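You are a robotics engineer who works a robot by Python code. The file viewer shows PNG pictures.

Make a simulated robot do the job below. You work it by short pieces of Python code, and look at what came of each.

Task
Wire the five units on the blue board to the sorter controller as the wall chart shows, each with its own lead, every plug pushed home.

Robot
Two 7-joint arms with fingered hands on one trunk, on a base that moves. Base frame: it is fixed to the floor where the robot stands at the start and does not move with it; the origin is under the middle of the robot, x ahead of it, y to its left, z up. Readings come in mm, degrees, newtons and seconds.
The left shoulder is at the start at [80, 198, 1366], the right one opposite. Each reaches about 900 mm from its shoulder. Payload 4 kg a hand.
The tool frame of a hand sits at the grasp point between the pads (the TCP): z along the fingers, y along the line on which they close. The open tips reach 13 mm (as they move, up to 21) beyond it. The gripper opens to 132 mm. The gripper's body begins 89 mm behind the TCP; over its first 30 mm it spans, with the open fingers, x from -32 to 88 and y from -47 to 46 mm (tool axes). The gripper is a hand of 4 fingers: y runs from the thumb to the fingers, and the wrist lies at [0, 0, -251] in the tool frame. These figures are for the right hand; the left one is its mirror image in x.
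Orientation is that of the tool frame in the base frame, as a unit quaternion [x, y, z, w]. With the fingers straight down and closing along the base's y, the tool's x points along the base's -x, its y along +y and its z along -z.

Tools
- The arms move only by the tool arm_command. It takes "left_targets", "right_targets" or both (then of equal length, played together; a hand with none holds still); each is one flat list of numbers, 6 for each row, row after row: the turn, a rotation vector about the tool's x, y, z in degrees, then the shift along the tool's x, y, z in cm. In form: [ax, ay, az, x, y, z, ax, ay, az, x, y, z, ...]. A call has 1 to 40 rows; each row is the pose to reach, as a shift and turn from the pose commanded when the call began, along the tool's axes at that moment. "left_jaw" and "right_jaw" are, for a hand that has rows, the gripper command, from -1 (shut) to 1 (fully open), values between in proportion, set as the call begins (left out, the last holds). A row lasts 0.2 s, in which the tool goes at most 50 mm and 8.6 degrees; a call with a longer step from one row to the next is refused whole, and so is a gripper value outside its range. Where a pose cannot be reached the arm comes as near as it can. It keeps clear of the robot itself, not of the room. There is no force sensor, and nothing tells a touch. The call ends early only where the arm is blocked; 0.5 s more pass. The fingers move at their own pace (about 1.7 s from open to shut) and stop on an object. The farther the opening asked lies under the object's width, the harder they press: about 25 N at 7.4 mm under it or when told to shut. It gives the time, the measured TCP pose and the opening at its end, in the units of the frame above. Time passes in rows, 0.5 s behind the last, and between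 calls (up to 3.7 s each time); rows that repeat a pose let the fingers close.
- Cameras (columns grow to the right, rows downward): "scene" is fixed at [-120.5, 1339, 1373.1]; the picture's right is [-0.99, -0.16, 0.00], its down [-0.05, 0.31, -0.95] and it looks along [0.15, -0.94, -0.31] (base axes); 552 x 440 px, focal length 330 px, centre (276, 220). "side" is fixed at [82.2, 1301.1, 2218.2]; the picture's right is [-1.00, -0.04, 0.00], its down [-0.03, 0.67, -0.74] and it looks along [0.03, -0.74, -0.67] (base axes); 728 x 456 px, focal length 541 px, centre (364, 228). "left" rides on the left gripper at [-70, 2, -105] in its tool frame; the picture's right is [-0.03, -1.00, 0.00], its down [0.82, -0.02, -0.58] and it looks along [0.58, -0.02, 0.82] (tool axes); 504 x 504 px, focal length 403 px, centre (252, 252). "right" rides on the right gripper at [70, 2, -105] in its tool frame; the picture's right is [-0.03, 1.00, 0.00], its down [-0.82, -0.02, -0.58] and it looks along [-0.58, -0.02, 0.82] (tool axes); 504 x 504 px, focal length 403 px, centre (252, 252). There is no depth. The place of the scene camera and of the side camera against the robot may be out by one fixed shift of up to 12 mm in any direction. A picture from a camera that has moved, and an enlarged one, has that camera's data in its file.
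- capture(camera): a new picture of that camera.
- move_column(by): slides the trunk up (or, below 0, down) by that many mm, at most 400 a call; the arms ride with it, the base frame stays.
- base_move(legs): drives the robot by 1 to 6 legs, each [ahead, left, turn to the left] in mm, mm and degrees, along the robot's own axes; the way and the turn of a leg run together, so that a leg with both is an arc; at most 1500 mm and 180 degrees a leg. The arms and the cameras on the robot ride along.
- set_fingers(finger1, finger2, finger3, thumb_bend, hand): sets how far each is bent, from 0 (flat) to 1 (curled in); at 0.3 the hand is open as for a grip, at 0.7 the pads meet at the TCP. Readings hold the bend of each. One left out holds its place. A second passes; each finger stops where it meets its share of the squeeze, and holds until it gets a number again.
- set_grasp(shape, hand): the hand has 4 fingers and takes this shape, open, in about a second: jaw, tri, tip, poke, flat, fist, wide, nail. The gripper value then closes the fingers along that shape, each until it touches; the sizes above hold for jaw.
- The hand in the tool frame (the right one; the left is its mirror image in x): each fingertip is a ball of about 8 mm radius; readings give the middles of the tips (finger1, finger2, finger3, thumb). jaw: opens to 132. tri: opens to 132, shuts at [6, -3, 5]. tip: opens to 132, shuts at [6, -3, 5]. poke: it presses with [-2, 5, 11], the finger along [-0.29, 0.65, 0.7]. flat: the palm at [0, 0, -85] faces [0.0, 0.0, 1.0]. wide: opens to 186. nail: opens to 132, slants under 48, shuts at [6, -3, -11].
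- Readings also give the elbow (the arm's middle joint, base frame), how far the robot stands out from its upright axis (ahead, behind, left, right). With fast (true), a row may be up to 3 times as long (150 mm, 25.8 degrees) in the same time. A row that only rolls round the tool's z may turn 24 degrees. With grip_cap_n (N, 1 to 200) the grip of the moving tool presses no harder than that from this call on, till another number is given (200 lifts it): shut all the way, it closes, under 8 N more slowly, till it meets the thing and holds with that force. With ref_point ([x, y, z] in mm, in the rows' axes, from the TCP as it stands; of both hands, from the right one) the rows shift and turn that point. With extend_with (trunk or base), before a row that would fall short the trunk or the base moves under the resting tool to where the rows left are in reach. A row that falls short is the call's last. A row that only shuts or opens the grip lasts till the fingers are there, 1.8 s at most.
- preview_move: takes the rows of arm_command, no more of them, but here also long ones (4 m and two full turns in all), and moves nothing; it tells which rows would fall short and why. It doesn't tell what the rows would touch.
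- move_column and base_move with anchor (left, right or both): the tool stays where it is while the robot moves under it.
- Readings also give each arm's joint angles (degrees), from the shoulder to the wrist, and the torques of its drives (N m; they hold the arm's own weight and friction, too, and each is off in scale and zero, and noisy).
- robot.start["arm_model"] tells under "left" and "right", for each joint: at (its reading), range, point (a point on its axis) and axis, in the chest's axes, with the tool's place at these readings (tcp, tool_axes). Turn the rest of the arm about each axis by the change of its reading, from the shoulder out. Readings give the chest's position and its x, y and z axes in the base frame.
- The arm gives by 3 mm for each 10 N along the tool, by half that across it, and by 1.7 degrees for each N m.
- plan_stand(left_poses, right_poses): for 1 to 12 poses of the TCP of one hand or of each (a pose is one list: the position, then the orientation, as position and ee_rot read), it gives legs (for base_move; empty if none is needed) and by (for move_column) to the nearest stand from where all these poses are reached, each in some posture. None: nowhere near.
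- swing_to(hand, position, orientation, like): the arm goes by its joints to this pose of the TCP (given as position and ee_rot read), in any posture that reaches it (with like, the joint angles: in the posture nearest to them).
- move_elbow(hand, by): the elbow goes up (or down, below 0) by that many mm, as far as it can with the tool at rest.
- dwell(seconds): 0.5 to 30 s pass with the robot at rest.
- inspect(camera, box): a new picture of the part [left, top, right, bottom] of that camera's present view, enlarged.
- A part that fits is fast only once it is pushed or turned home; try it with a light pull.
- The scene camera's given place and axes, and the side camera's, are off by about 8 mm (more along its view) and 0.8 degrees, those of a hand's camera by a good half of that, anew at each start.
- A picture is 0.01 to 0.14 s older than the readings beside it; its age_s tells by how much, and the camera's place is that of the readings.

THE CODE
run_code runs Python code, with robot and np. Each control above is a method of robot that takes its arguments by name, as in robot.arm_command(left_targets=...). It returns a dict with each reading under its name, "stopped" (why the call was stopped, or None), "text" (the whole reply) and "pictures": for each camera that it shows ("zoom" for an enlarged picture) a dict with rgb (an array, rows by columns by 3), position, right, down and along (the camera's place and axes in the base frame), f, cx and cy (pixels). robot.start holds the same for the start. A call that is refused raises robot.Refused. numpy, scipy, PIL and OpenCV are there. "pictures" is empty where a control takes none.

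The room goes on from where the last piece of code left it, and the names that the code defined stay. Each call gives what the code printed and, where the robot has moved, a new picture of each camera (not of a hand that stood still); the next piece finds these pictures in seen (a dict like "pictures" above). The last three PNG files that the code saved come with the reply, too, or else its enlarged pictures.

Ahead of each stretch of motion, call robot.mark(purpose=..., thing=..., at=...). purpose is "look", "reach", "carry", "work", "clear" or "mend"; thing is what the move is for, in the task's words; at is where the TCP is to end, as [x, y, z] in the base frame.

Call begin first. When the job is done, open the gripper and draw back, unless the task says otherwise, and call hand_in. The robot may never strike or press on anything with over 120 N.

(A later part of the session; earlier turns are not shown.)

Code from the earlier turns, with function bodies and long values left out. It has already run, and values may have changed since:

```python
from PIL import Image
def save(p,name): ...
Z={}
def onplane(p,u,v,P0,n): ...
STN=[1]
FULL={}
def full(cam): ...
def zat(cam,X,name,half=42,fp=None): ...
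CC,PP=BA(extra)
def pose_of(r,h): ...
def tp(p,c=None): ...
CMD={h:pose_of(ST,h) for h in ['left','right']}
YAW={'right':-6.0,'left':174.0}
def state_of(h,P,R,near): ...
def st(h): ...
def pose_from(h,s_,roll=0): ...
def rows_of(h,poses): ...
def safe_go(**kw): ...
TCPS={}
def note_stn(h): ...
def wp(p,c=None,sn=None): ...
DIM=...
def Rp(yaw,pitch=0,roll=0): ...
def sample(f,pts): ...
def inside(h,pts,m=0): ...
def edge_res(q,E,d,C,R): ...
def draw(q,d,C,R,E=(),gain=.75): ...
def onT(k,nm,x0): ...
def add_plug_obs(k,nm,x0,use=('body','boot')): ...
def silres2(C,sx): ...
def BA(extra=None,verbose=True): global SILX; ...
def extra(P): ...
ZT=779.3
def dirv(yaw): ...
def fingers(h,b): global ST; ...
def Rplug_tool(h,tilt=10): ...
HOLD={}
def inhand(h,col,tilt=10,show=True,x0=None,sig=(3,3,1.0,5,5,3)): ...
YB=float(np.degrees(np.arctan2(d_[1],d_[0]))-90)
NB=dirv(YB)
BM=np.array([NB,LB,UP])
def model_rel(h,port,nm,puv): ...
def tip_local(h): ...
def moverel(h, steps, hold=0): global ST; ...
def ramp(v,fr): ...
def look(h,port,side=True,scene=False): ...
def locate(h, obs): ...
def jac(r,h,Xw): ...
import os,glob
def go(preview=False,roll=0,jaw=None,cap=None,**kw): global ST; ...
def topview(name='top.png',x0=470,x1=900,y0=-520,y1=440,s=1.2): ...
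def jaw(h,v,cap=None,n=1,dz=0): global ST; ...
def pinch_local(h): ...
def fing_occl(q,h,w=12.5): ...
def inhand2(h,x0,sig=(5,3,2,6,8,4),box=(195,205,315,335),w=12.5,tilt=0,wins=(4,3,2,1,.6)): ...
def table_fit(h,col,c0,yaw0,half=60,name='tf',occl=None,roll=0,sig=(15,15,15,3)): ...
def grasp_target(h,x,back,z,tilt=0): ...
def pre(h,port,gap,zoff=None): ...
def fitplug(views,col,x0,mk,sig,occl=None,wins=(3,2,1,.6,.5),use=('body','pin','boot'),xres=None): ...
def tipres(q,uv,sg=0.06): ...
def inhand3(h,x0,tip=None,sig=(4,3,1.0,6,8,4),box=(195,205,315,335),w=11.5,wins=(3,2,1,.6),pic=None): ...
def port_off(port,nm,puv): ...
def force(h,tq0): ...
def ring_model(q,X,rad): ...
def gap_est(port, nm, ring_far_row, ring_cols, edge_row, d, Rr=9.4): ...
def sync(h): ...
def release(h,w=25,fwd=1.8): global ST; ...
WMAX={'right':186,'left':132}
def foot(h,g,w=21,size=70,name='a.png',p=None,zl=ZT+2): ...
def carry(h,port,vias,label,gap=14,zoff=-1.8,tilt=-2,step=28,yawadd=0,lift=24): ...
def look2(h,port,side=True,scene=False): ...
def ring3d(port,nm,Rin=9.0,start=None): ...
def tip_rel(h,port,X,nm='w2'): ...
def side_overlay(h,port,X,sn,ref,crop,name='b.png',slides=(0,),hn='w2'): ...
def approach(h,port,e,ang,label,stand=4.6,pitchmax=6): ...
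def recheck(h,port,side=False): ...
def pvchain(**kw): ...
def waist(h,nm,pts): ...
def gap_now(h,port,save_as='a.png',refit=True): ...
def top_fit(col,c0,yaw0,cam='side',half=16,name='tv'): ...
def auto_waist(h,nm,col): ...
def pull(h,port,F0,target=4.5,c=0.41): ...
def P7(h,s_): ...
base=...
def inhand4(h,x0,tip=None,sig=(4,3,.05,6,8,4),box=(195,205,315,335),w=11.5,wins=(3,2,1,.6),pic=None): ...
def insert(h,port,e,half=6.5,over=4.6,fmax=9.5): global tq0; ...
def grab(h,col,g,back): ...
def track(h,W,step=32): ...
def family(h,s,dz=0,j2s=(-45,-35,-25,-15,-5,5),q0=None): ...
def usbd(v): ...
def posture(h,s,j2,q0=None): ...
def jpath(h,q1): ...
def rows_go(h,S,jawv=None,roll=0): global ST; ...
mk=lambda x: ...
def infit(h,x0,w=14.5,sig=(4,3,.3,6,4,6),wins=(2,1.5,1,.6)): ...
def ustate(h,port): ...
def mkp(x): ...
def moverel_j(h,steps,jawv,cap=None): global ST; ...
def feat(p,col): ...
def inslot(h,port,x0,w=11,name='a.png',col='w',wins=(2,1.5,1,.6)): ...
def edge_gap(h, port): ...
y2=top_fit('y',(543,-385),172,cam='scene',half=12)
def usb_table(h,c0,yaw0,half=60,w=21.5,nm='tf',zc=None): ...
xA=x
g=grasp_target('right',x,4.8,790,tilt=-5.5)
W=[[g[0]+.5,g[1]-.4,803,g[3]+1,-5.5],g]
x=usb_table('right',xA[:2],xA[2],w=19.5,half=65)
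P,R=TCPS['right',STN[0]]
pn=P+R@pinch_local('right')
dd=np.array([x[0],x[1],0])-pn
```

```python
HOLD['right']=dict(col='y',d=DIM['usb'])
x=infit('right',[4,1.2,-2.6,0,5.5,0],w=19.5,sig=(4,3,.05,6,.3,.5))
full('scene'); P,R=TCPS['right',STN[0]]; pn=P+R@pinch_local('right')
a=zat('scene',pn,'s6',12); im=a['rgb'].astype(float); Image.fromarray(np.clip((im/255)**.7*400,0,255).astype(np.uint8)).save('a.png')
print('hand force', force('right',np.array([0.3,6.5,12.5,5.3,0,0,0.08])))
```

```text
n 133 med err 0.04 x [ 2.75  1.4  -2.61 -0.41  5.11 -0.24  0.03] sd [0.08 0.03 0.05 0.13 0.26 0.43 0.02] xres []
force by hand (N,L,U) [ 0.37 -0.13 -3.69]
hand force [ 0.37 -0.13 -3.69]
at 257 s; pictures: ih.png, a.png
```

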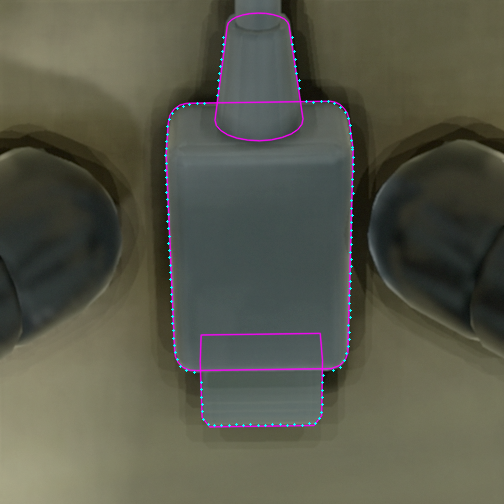

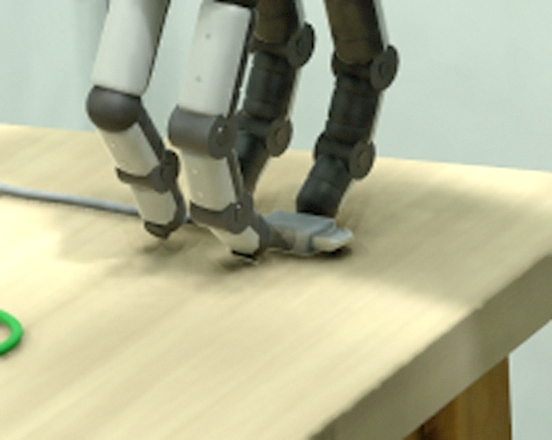

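```python
s0=st('right'); p_=np.array(s0[:3])-1.6*dirv(s0[3])-0.8*dirv(s0[3]-90)
S=[[p_[0],p_[1],z,162.3,-5.5] for z in (789.0,788.0)]
poses=[pose_from('right',np.array(s)) for s in S]
r=robot.arm_command(right_targets=rows_of('right',poses+[poses[-1]]*3),right_jaw=-1,grip_cap_n=10); ST=r; STN[0]+=1; CMD['right']=poses[-1]; YAW['right']=162.3
print(r['clock'],state_of('right',*pose_of(r,'right'),162),r['right_fingertips'],r['right_joint torques'])
force('right',np.array([0.3,6.5,12.5,5.3,0,0,0.08]))
note_stn('right'); x=infit('right',[4,0,-3.0,0,5,0])
```

```text
258.7 [ 535.62 -382.7   788.39  162.26   -5.22] [[18.0, 5.1, 4.2], [-18.3, 15.0, 3.0], [-18.3, -14.8, 4.2], [17.9, -8.2, 4.7]] [0.78, 5.61, 10.27, 4.0, -0.11, -0.23, 0.09]
force by hand (N,L,U) [ 0.86 -0.78 -5.28]
n 95 med err 0.04 x [ 5.96  0.51 -2.97  0.73  3.68  0.13  0.18] sd [0.24 0.04 0.29 0.15 0.55 0.92 0.03] xres []
at 259 s; pictures: scene, right, side, ih.png
```

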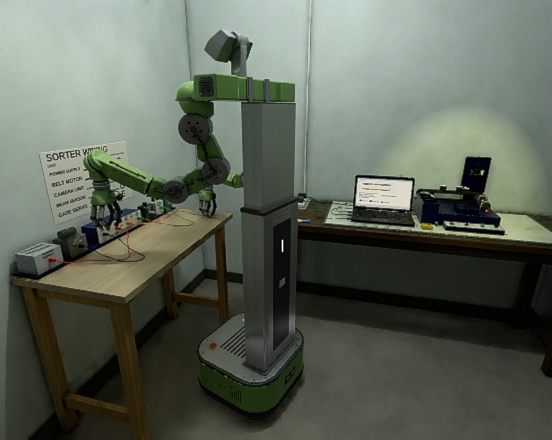

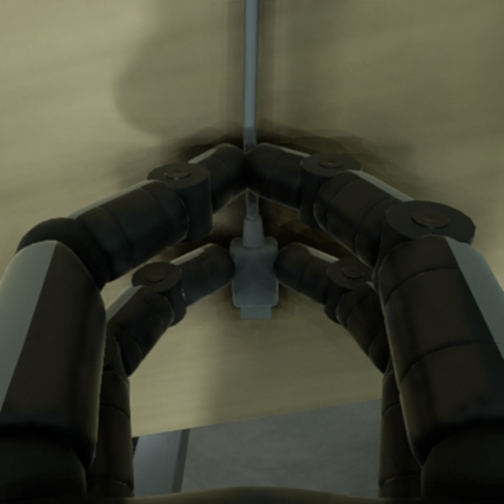

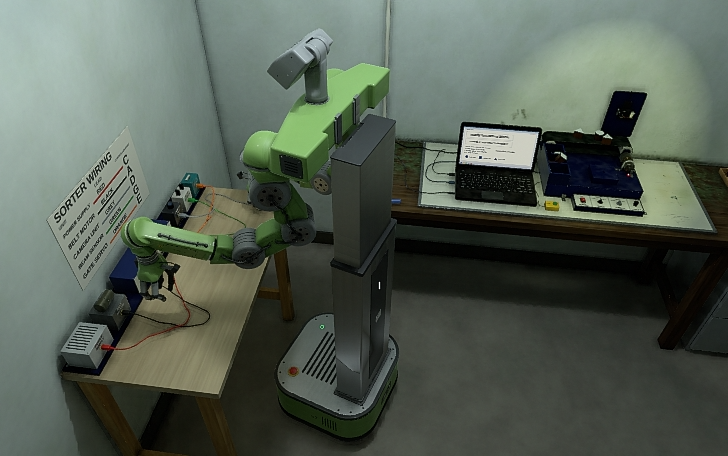

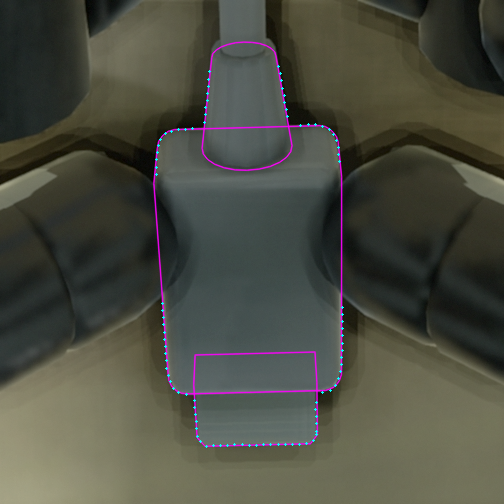

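```python
tg=pre('right','D',14,-3.0); print(tg)
robot.mark(purpose='carry',thing='grey lead plug to port D',at=[round(v) for v in pose_from('right',np.array([*tg,YB,-4]))[0]])
s0=st('right')
r=rows_go('right',[[s0[0],s0[1],z,s0[3],s0[4]] for z in (789.5,791,795,803,812)],jawv=-1)
note_stn('right'); x=infit('right',HOLD['right']['x'])
print(auto_waist('right',f'IH{STN[0]}','w'))
q=tp(Z[f'IH{STN[0]}'])
```

```text
[819.42 -42.65 832.33]
t 260.3 None meas [ 535.62 -383.45  810.45  162.37   -5.35] cmd [ 534.85 -383.22  812.    162.3    -5.5 ] q [2.1, -32.0, 69.5, 62.8, 141.8, 116.4, -136.2] tq [0.46, 7.39, 12.67, 4.87, -0.1, -0.02, 0.03] [[17.5, 3.2, 5.2], [-18.0, 14.1, 4.2], [-17.7, -14.0, 3.5], [18.4, -6.6, 4.3]]
n 96 med err 0.03 x [ 5.99  0.26 -2.95  0.48  4.76 -0.97  0.13] sd [0.24 0.04 0.29 0.15 0.56 0.92 0.03] xres []
waist px [[189.7, 266.4], [301.0, 254.2]]
waist [[-18.    -5.04   0.77]
 [-18.     5.12   2.29]]
[[-18.    -5.04   0.77]
 [-18.     5.12   2.29]]
at 260 s; pictures: scene, right, side, ih.png
```

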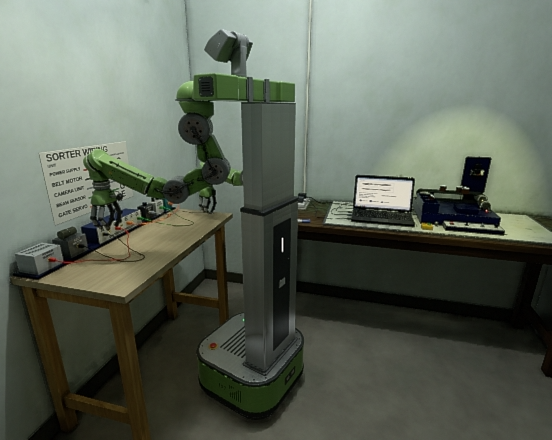

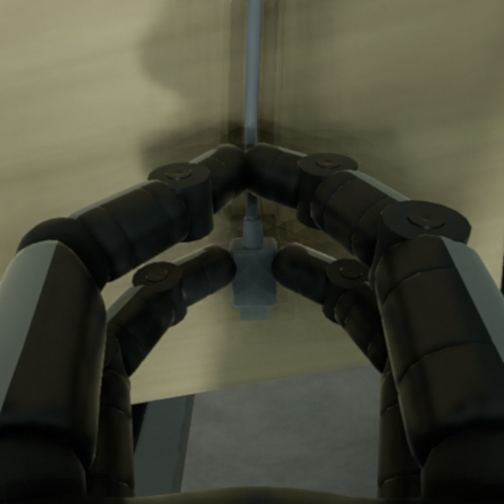

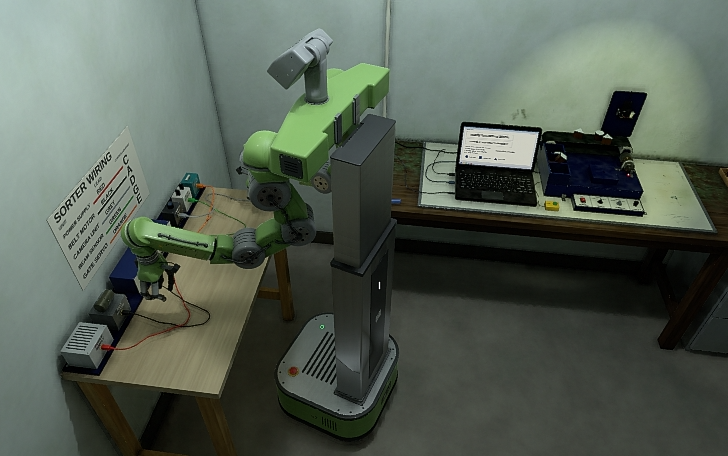

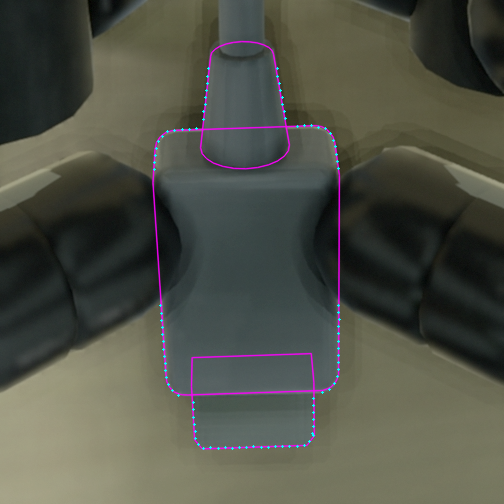

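```python
W=[[533,-372,828,150,-5.3],[541,-350,848,120,-5],[570,-328,864,75,-4.8],[605,-318,870,38,-4.6]]
r=safe_go(right=dict(wps=W,step=28))
if r is not None and not r['stopped']:
    t=r['right_fingertips']; print('sep',t[1][1]-t[2][1])
    if t[1][1]-t[2][1]>25: r=base([[0,0,29]])
note_stn('right'); x=infit('right',HOLD['right']['x']); topview('c.png')
```

```text
19 rows t 264.7 stopped None
right meas [ 606.15 -318.41  868.35   38.06   -4.67] cmd [ 605.  -318.   870.    38.    -4.6] q [-11.2, -14.6, 60.9, 64.2, 114.5, 149.9, -23.2] tq [0.71, 9.41, 13.43, 4.99, -0.22, 0.0, -0.03] 
  w 4.9 wide [[17.5, 3.2, 5.2], [-18.0, 14.1, 4.2], [-17.7, -14.0, 3.5], [18.4, -6.6, 4.3]]
sep 28.1
266.8 None [215.3, -23.5, 6.1] [219.1, -19.4, 1305.5] [578.95 437.43 922.55 379.     0.17] [702.43 -89.74 867.03  67.63  -4.74]
n 97 med err 0.03 x [ 6.39  0.19 -3.02  0.33  5.73 -0.94  0.02] sd [0.24 0.04 0.29 0.15 0.71 1.12 0.04] xres []
at 267 s; pictures: scene, right, left, side, ih.png, c.png
```

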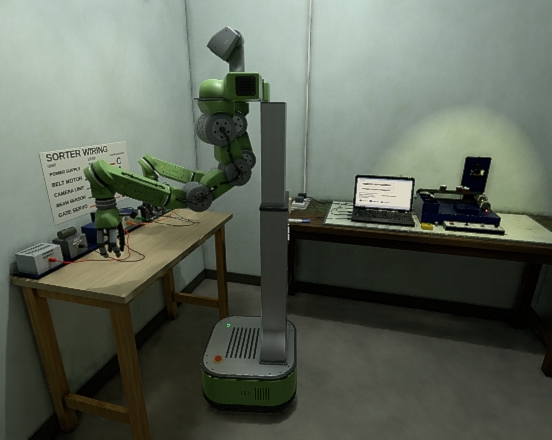

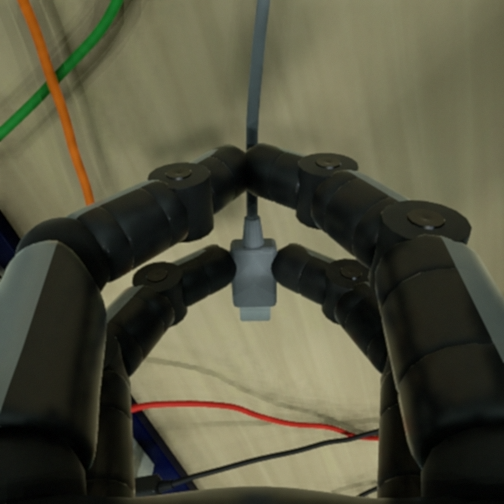

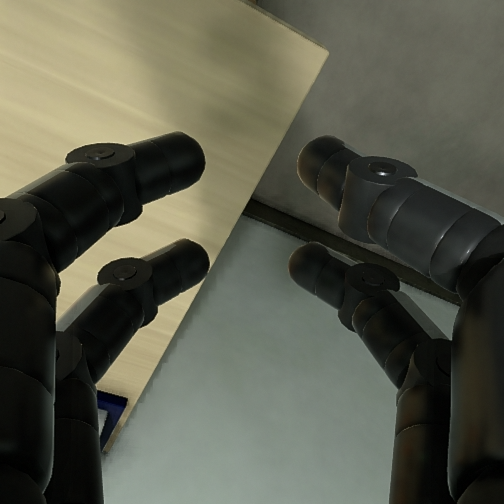

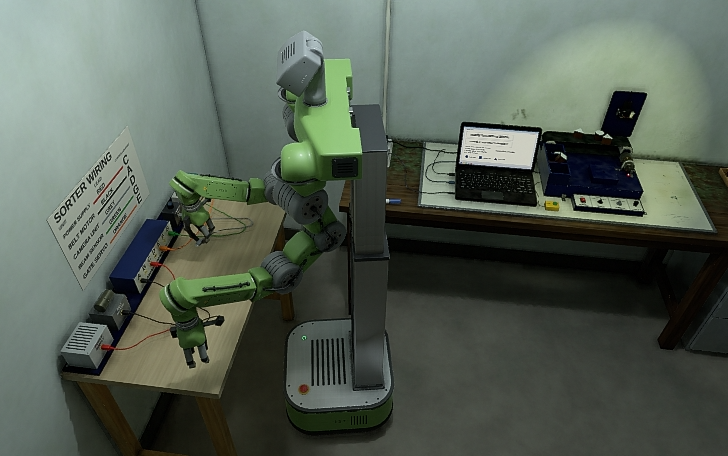

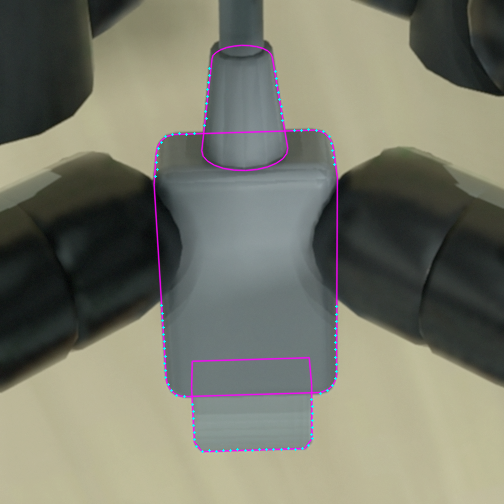

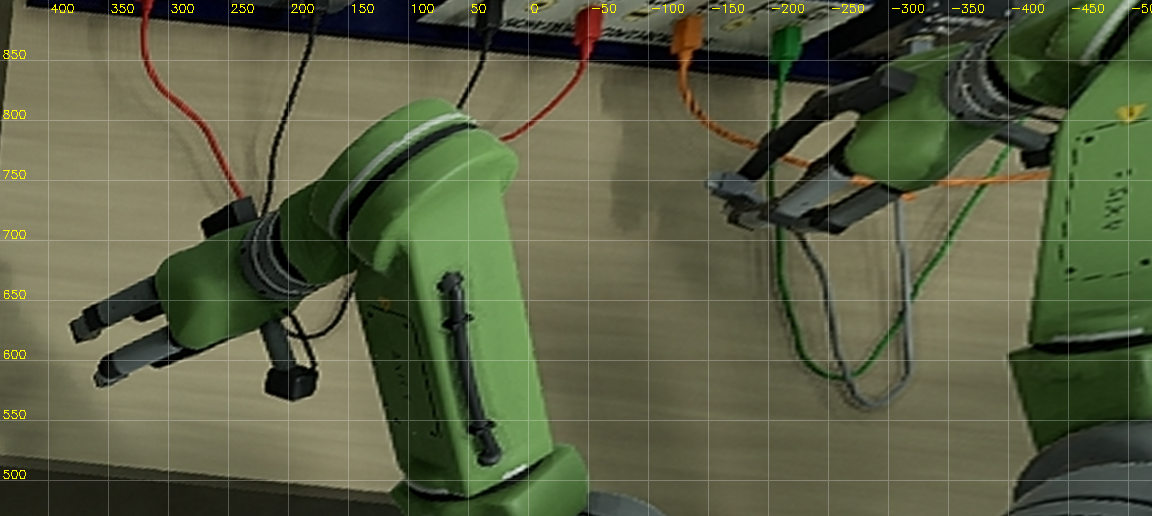

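```python
q=tp(FULL['right'])
for lab,pts in (('shut 14',[(347,271),(156,276)]),('open 19.5',[(364,272),(143,276)])):
    print(lab,[onplane(q,u,v,[-8.5,0,0],np.array([1.,0,0])).round(1) for u,v in pts])
print('cap edge',[onplane(q,u,v,[-8.5,0,0],np.array([1.,0,0])).round(1) for u,v in [(326,272),(368,272)]])
tg=pre('right','D',14,-3.0); print(tg)
W=[[750,-62,866,30,-4.6],[790,-43,852,-1,-4.6],[*tg,YB-.3,-4.8]]
r=safe_go(right=dict(wps=W,step=24))
look2('right','D',scene=False); x=infit('right',HOLD['right']['x']); os.remove('ih.png')
```

```text
shut 14 [array([ -8.5,  29.7, -10.7]), array([ -8.5, -30.5, -11.6])]
open 19.5 [array([ -8.5,  34.8, -11.4]), array([ -8.5, -34.6, -11.5])]
cap edge [array([ -8.5,  23. , -11. ]), array([ -8.5,  36.1, -11.4])]
[819.18 -42.3  832.33]
13 rows t 269.8 stopped None
right meas [817.95 -43.37 833.37  -5.85  -4.94] cmd [819.18 -42.3  832.33  -5.94  -4.8 ] q [-11.9, 27.8, 16.8, 57.3, 131.8, 134.9, 64.2] tq [0.72, 16.14, 12.99, 5.47, 0.06, 0.03, 0.04] 
  w 4.9 wide [[17.5, 3.2, 5.2], [-18.0, 14.1, 4.2], [-17.7, -14.0, 3.5], [18.4, -6.6, 4.3]]
n 95 med err 0.05 x [ 6.32  0.21 -2.99  0.75  4.98  0.39  0.14] sd [0.25 0.04 0.29 0.15 0.62 1.02 0.04] xres []
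at 270 s; pictures: scene, right, side, a.png, b.png
```

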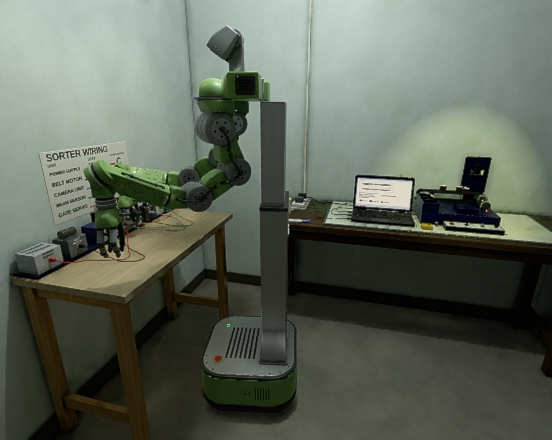

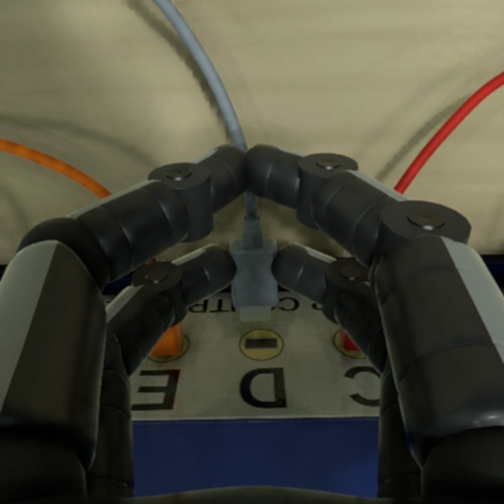

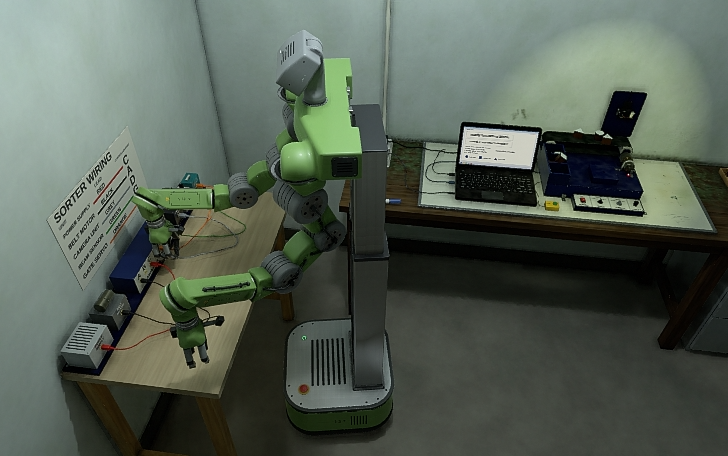

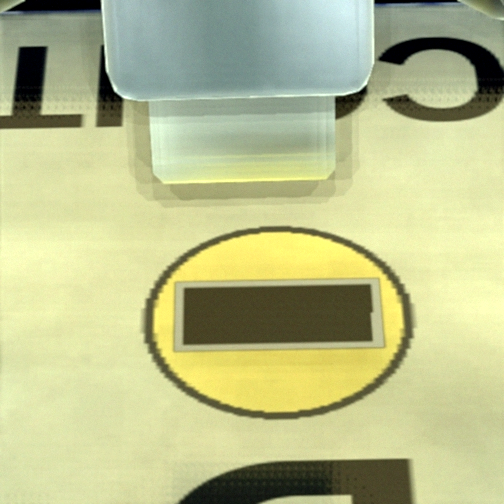

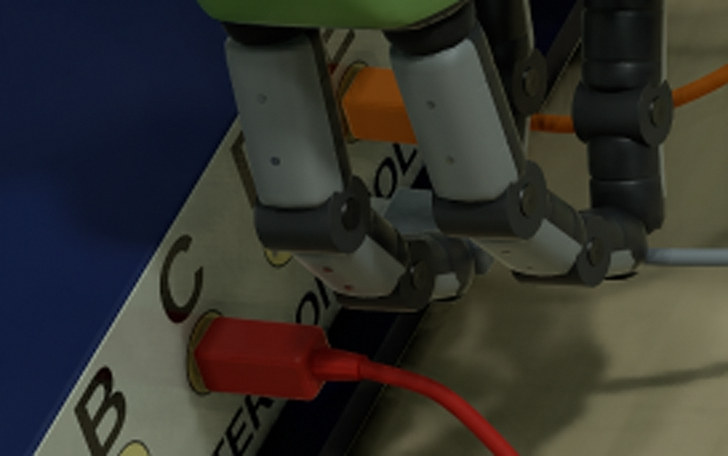

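```python
X=ring3d('D','w2',start=(278,318)); e,ang=tip_rel('right','D',X)
side_overlay('right','D',X,'d5',('C',(205,354)),(330,160,570,300),name='b.png')
```

```text
ring n 120 err 0.04 centre px [278.28 318.11] vs map (N,L,U) [-0.09  1.21 -1.24]
tip rel (N,L,U) [-15.23  -2.12   1.41] yaw,pitch,roll [0.53 0.06 0.54]
at 270 s; pictures: b.png
```

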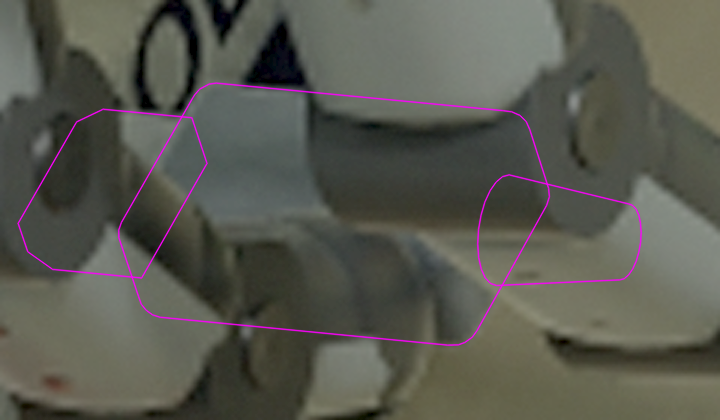

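```python
ang[2]*=0.5
r=approach('right','D',e,ang,'grey lead plug into port D',stand=4.2)
X,e,ang=recheck('right','D')
```

```text
t 270.8 stopped None meas-cmd (N,L,U) [ 0.25 -1.23  0.81] tips [[-18.0, 14.1, 4.2], [-17.7, -14.0, 3.5]] tq [0.83, 16.63, 12.88, 5.16, -0.04, 0.14, 0.06]
ring n 91 err 0.038 centre px [249.27 277.88] vs map (N,L,U) [ 1.33  0.59 -1.55]
tip rel (N,L,U) [-4.15  1.01  0.12] yaw,pitch,roll [ 0.07 -0.01  0.34]
at 271 s; pictures: scene, right, side, a.png
```

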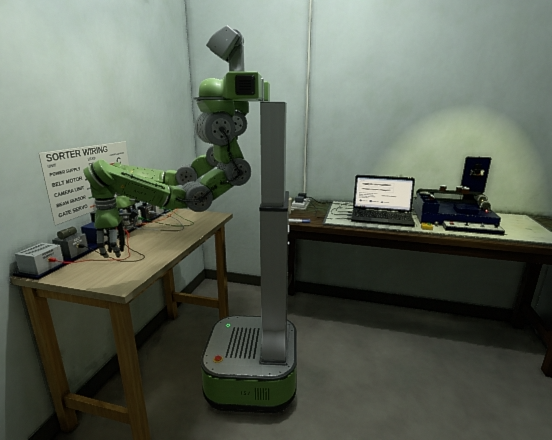

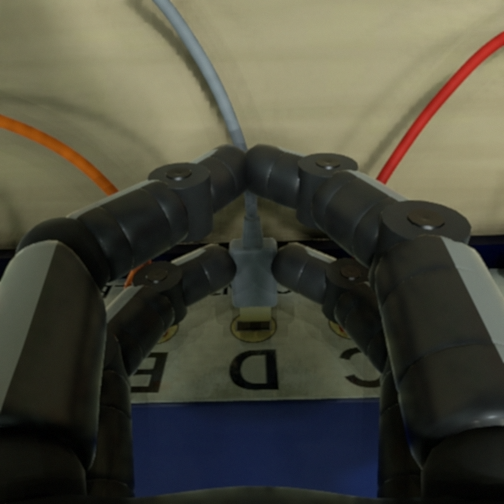

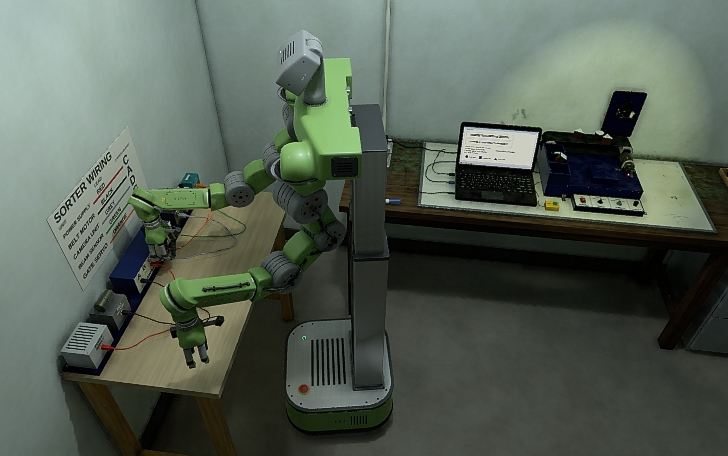

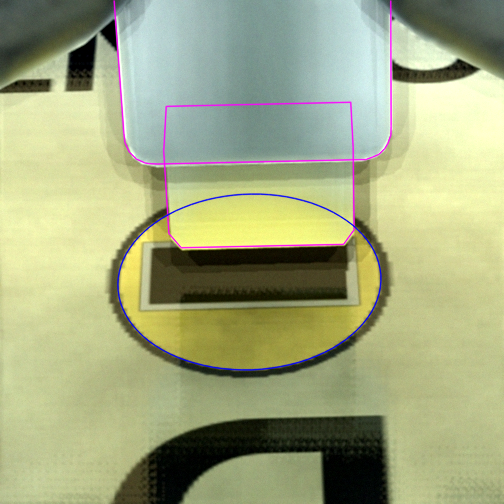

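```python
tq0=np.array(ST['right_joint torques'])
dl,du=-e[1]*.9,-e[2]
r=moverel('right',[(0.8,dl,du),(2.2,dl,du),(4.2,dl,du),(6.2,dl,du),(8.0,dl,du-.2),(9.6,dl,du-.4)]); F=force('right',tq0)
xs,rel=inslot('right','D',[6.3,0,0.5,0,0,0],w=13.5,col='y',wins=(3,2,1.5,1,.6))
im=Z['w2']['rgb'].astype(float); Image.fromarray(np.clip((im/255)**.7*380,0,255).astype(np.uint8)).save('b.png')
```

```text
t 272.4 stopped None meas-cmd (N,L,U) [-1.49 -0.33  1.72] tips [[-18.0, 14.1, 4.2], [-17.7, -14.0, 3.5]] tq [3.04, 19.89, 14.83, 5.76, -0.6, -1.29, 0.07]
force by hand (N,L,U) [ 7.14  0.43 -1.84]
ring n 82 err 0.037 centre px [274.72 302.98] vs map (N,L,U) [ 1.98  1.46 -0.9 ]
n 56 med err 0.13 x [ 8.9   0.65  2.83 -1.12  0.08 -0.2 ] sd [0.48 0.37 2.28 1.55 0.28 0.17] xres []
gap 8.9 plug centre rel pinch (N,L,U) [ 3.5   0.22 -3.97]
at 272 s; pictures: scene, right, side, a.png, b.png
```

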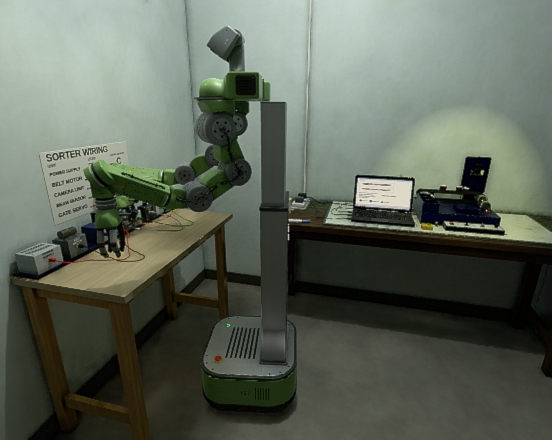

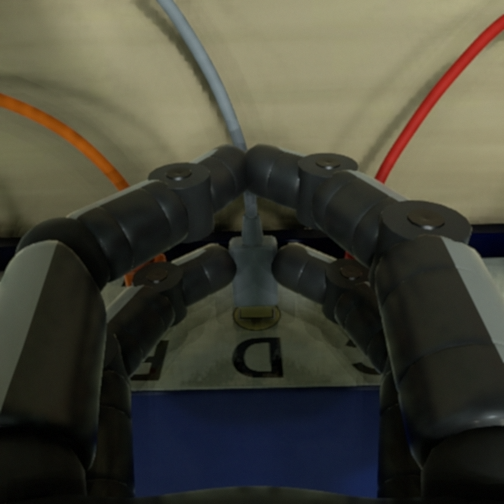

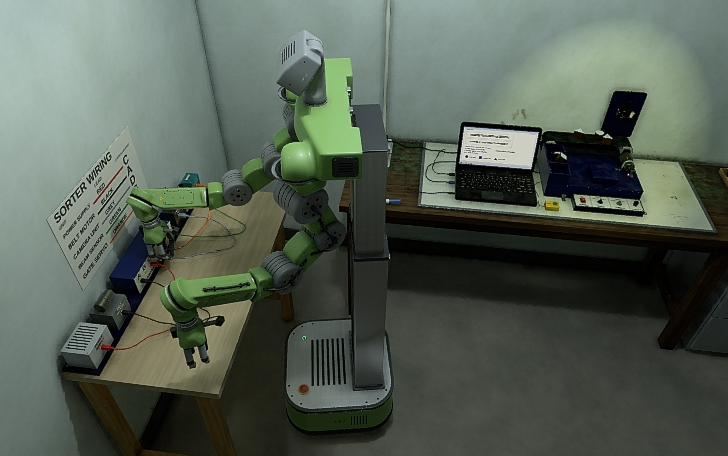

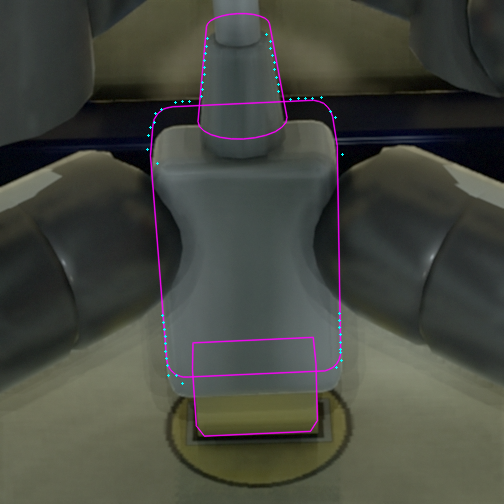

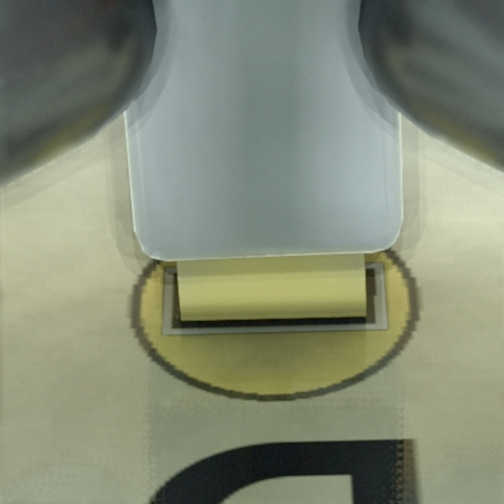

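```python
r=moverel('right',[(1.2,0,-.2),(2.4,0,-.4)]); F=force('right',tq0)
xs,rel=inslot('right','D',[5.2,0.3,0.5,0,0,0],w=13,col='w',wins=(2,1.5,1,.6))
im=Z['w2']['rgb'].astype(float); Image.fromarray(np.clip((im/255)**.7*380,0,255).astype(np.uint8)).save('b.png')
```

```text
t 273.2 stopped None meas-cmd (N,L,U) [-0.42  0.11  1.82] tips [[-17.2, 11.4, 3.1], [-18.2, -10.7, 2.4]] tq [1.52, 17.81, 14.25, 5.75, -0.33, -0.49, 0.04]
force by hand (N,L,U) [3.1  0.07 0.05]
ring n 78 err 0.031 centre px [283.78 288.16] vs map (N,L,U) [ 0.89  1.79 -1.36]
n 62 med err 0.04 x [ 5.86  0.87  2.34 -0.22  0.19 -0.01] sd [0.31 0.21 1.68 1.08 0.27 0.11] xres []
gap 5.86 plug centre rel pinch (N,L,U) [ 1.75  0.29 -3.52]
at 273 s; pictures: scene, right, side, a.png, b.png
```

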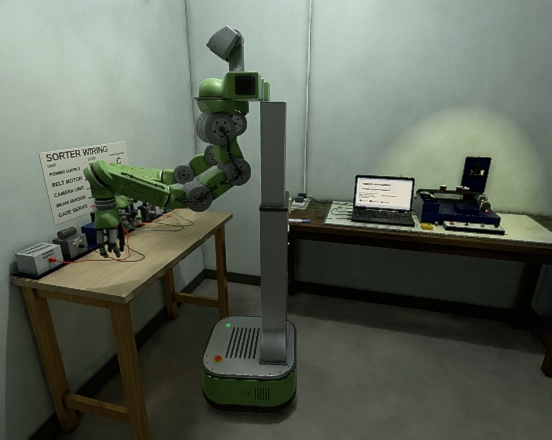

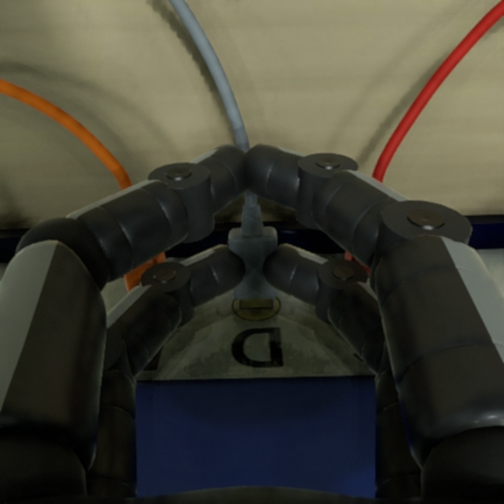

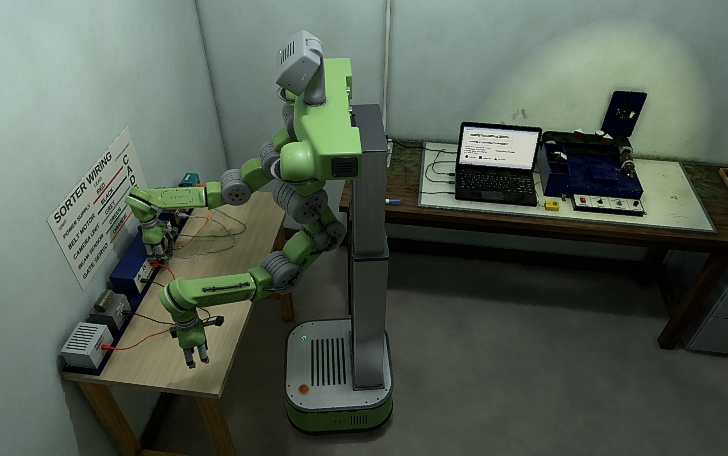

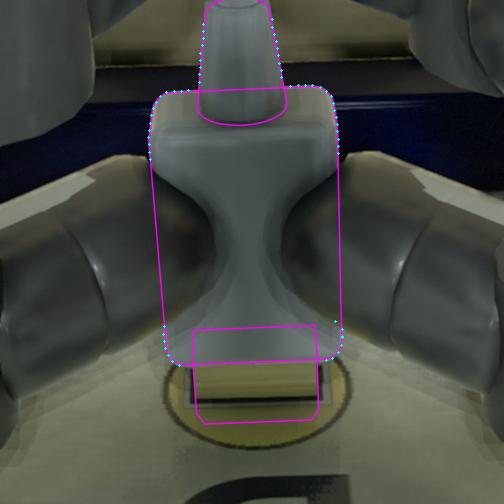

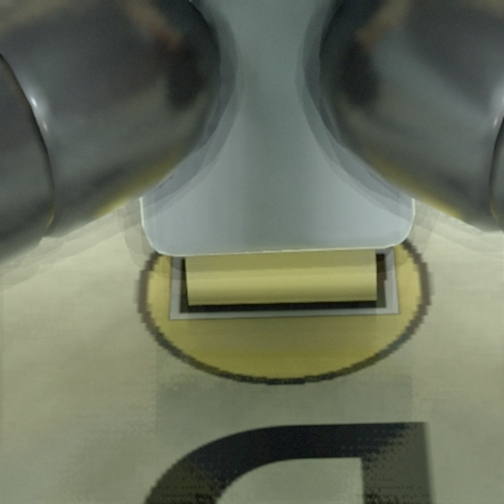

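```python
robot.mark(purpose='mend',thing='grey lead plug, slipped in the grip',at=[round(v) for v in CMD['right'][0]+BM.T@[-3.7,0,-2.4]])
r=moverel_j('right',[(-0.5,0,0),(-1.0,0,-.1),(-2.4,0,-1.4),(-3.7,0,-2.4)],-1+2*20.5/WMAX['right'])
xs,rel=inslot('right','D',[5.9,0.8,1.5,0,0,0],w=18.3,wins=(3,2,1.5,1,.6))
full('side'); save(zat('side',PP['D']-20*NB,'d5',14),'b.png')
```

```text
t 275.2 None meas-cmd [0.52 0.58 2.98] [[17.3, 17.9, 5.1], [-17.5, 16.8, 5.0], [-18.2, -18.1, 4.5], [17.8, -17.9, 4.6]] tq [0.74, 15.53, 10.82, 3.96, -0.06, 0.3, 0.08]
ring n 77 err 0.034 centre px [278.81 288.81] vs map (N,L,U) [ 1.55  1.55 -1.6 ]
n 99 med err 0.04 x [ 5.95  2.1   1.57 -0.62  0.26 -0.23] sd [0.36 0.15 1.82 1.21 0.27 0.1 ] xres []
gap 5.95 plug centre rel pinch (N,L,U) [ 4.76 -1.19 -3.22]
at 275 s; pictures: scene, right, side, a.png, b.png
```

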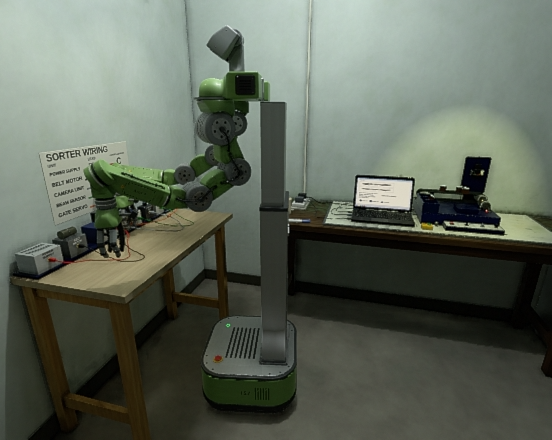

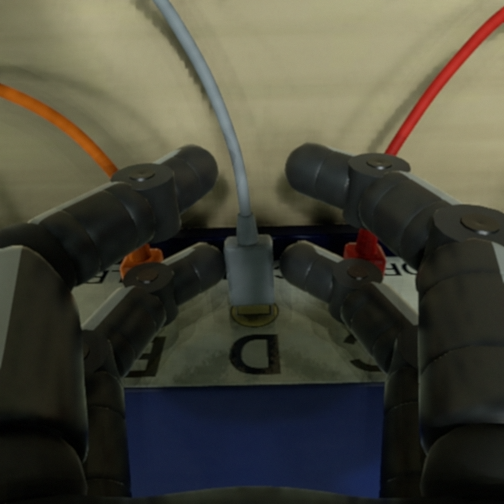

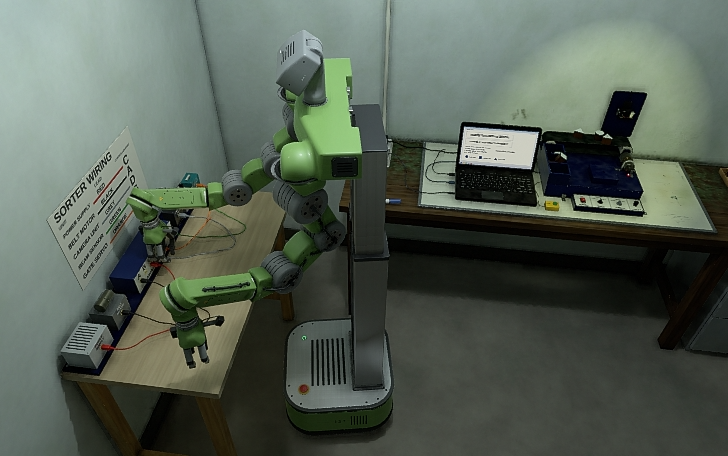

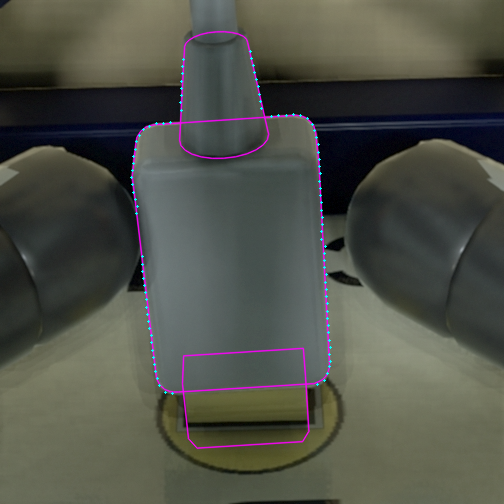

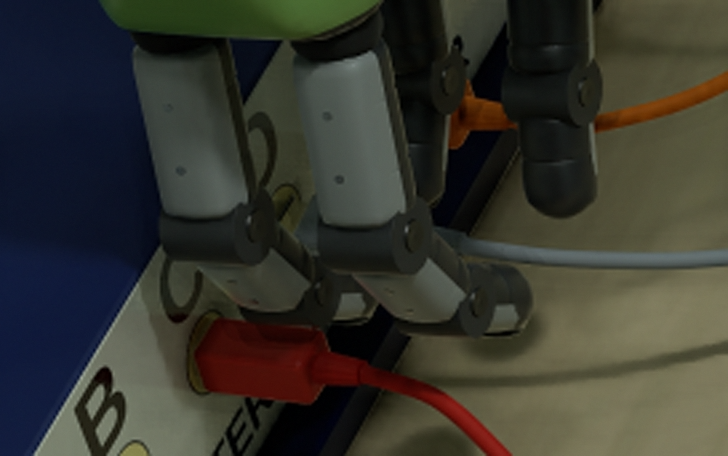

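```python
r=moverel_j('right',[(0,-.4,-.2),(0,-.6,-.4),(0,-.6,-.5),(0,-.6,-.5)],-1,cap=4)
force('right',tq0)
xs,rel=inslot('right','D',xs,w=15.5)
```

```text
t 276.9 None meas-cmd [-0.46 -0.12  2.58] [[18.7, 5.2, 5.7], [-18.6, 15.1, 5.2], [-18.5, -12.9, 4.9], [17.9, -6.4, 4.4]] tq [1.07, 16.61, 12.24, 4.82, -0.1, -0.07, 0.09]
force by hand (N,L,U) [ 1.03  0.12 -1.83]
ring n 78 err 0.035 centre px [265.15 291.32] vs map (N,L,U) [ 1.43  0.88 -1.18]
n 75 med err 0.04 x [ 6.21  0.36  3.07  0.02  0.42 -0.08] sd [0.37 0.18 2.04 1.23 0.26 0.1 ] xres []
gap 6.21 plug centre rel pinch (N,L,U) [ 5.33  0.19 -1.85]
at 277 s; pictures: scene, right, side, a.png
```

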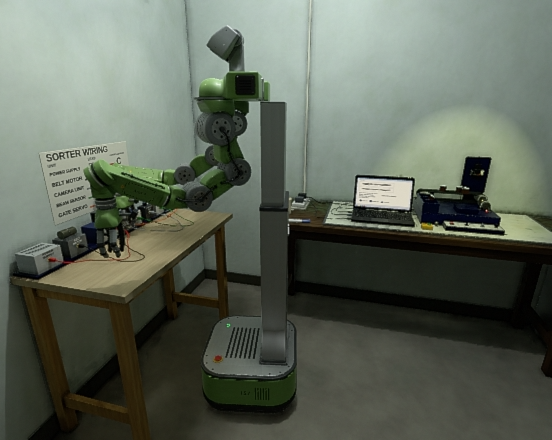

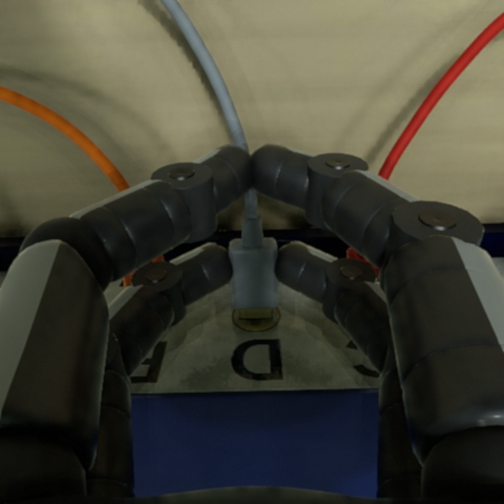

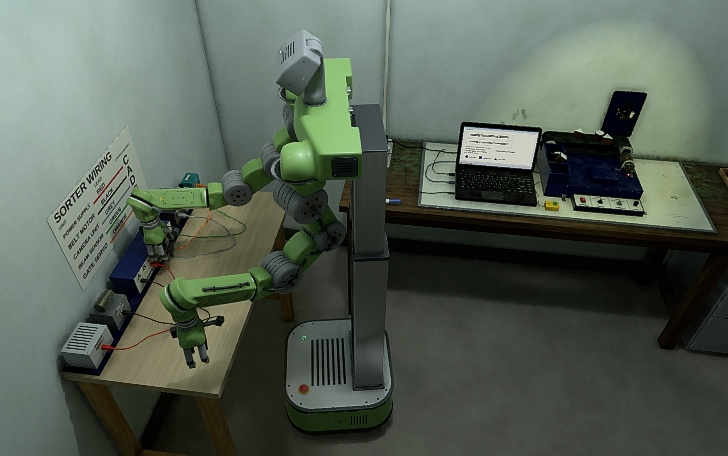

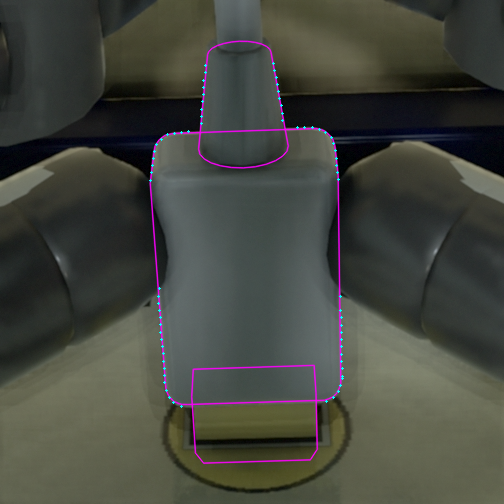

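```python
r=moverel_j('right',[(0,0,0),(0,0,0)],-1,cap=22)
force('right',tq0)
xs,rel=inslot('right','D',xs,w=13.5)
```

```text
t 278.3 None meas-cmd [-0.35 -0.21  2.38] [[18.0, 4.6, 4.1], [-17.4, 14.4, 4.6], [-18.3, -13.2, 4.2], [17.0, -3.2, 4.0]] tq [1.51, 16.55, 12.16, 4.73, -0.03, -0.25, 0.09]
force by hand (N,L,U) [ 2.12  0.74 -3.05]
ring n 78 err 0.028 centre px [266.12 292.66] vs map (N,L,U) [ 1.45  0.85 -1.12]
n 62 med err 0.03 x [6.11 0.54 3.4  0.21 0.56 0.04] sd [0.34 0.22 1.7  1.21 0.27 0.11] xres []
gap 6.11 plug centre rel pinch (N,L,U) [ 5.35  0.32 -1.57]
at 278 s; pictures: scene, side, a.png
```

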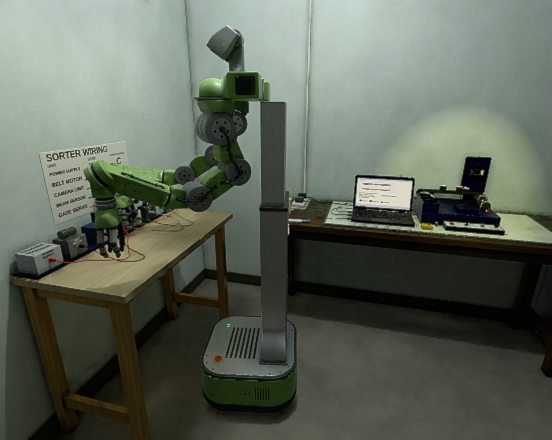

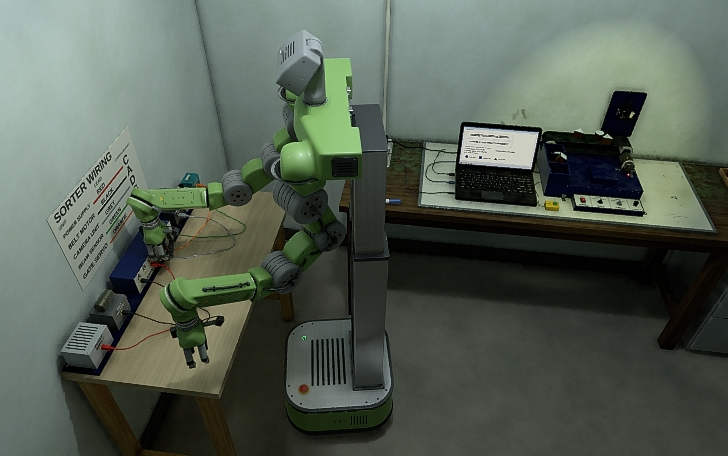

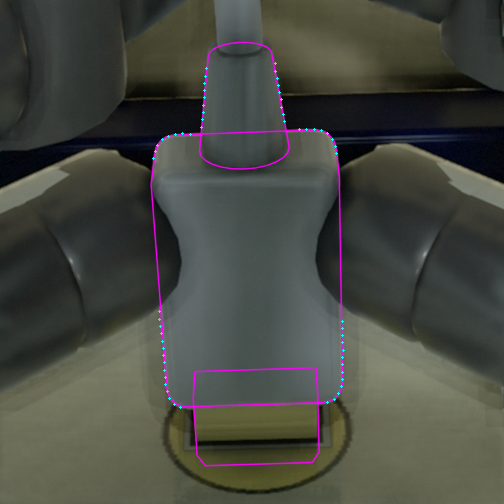

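```python
robot.mark(purpose='work',thing='grey lead plug into port D',at=[round(v) for v in CMD['right'][0]+5.5*NB])
r=moverel('right',[(1.5,0,.9),(3.8,0,1.4),(6.2,0,1.8),(8.5,0,2.1),(10.6,0,2.3)]); FL=force('right',tq0)
xs,rel=inslot('right','D',[0.8,0.3,1,0,0,0],w=13,wins=(3,2,1.5,1,.6))
im=Z['w2']['rgb'].astype(float); Image.fromarray(np.clip((im/255)**.7*380,0,255).astype(np.uint8)).save('b.png')
```

```text
t 279.7 stopped None meas-cmd (N,L,U) [-5.85  0.68 -0.77] tips [[-17.4, 14.4, 4.6], [-18.3, -13.2, 4.2]] tq [4.96, 21.25, 16.11, 6.74, -1.22, -2.25, 0.07]
force by hand (N,L,U) [11.25 -0.55 -1.88]
ring n 54 err 0.03 centre px [272.61 282.35] vs map (N,L,U) [ 0.89  1.33 -1.92]
n 62 med err 0.04 x [1.16 0.51 3.23 0.83 0.22 0.28] sd [0.3  0.22 1.91 1.18 0.27 0.1 ] xres []
gap 1.16 plug centre rel pinch (N,L,U) [ 4.66  0.37 -1.95]
at 280 s; pictures: scene, right, side, a.png, b.png
```

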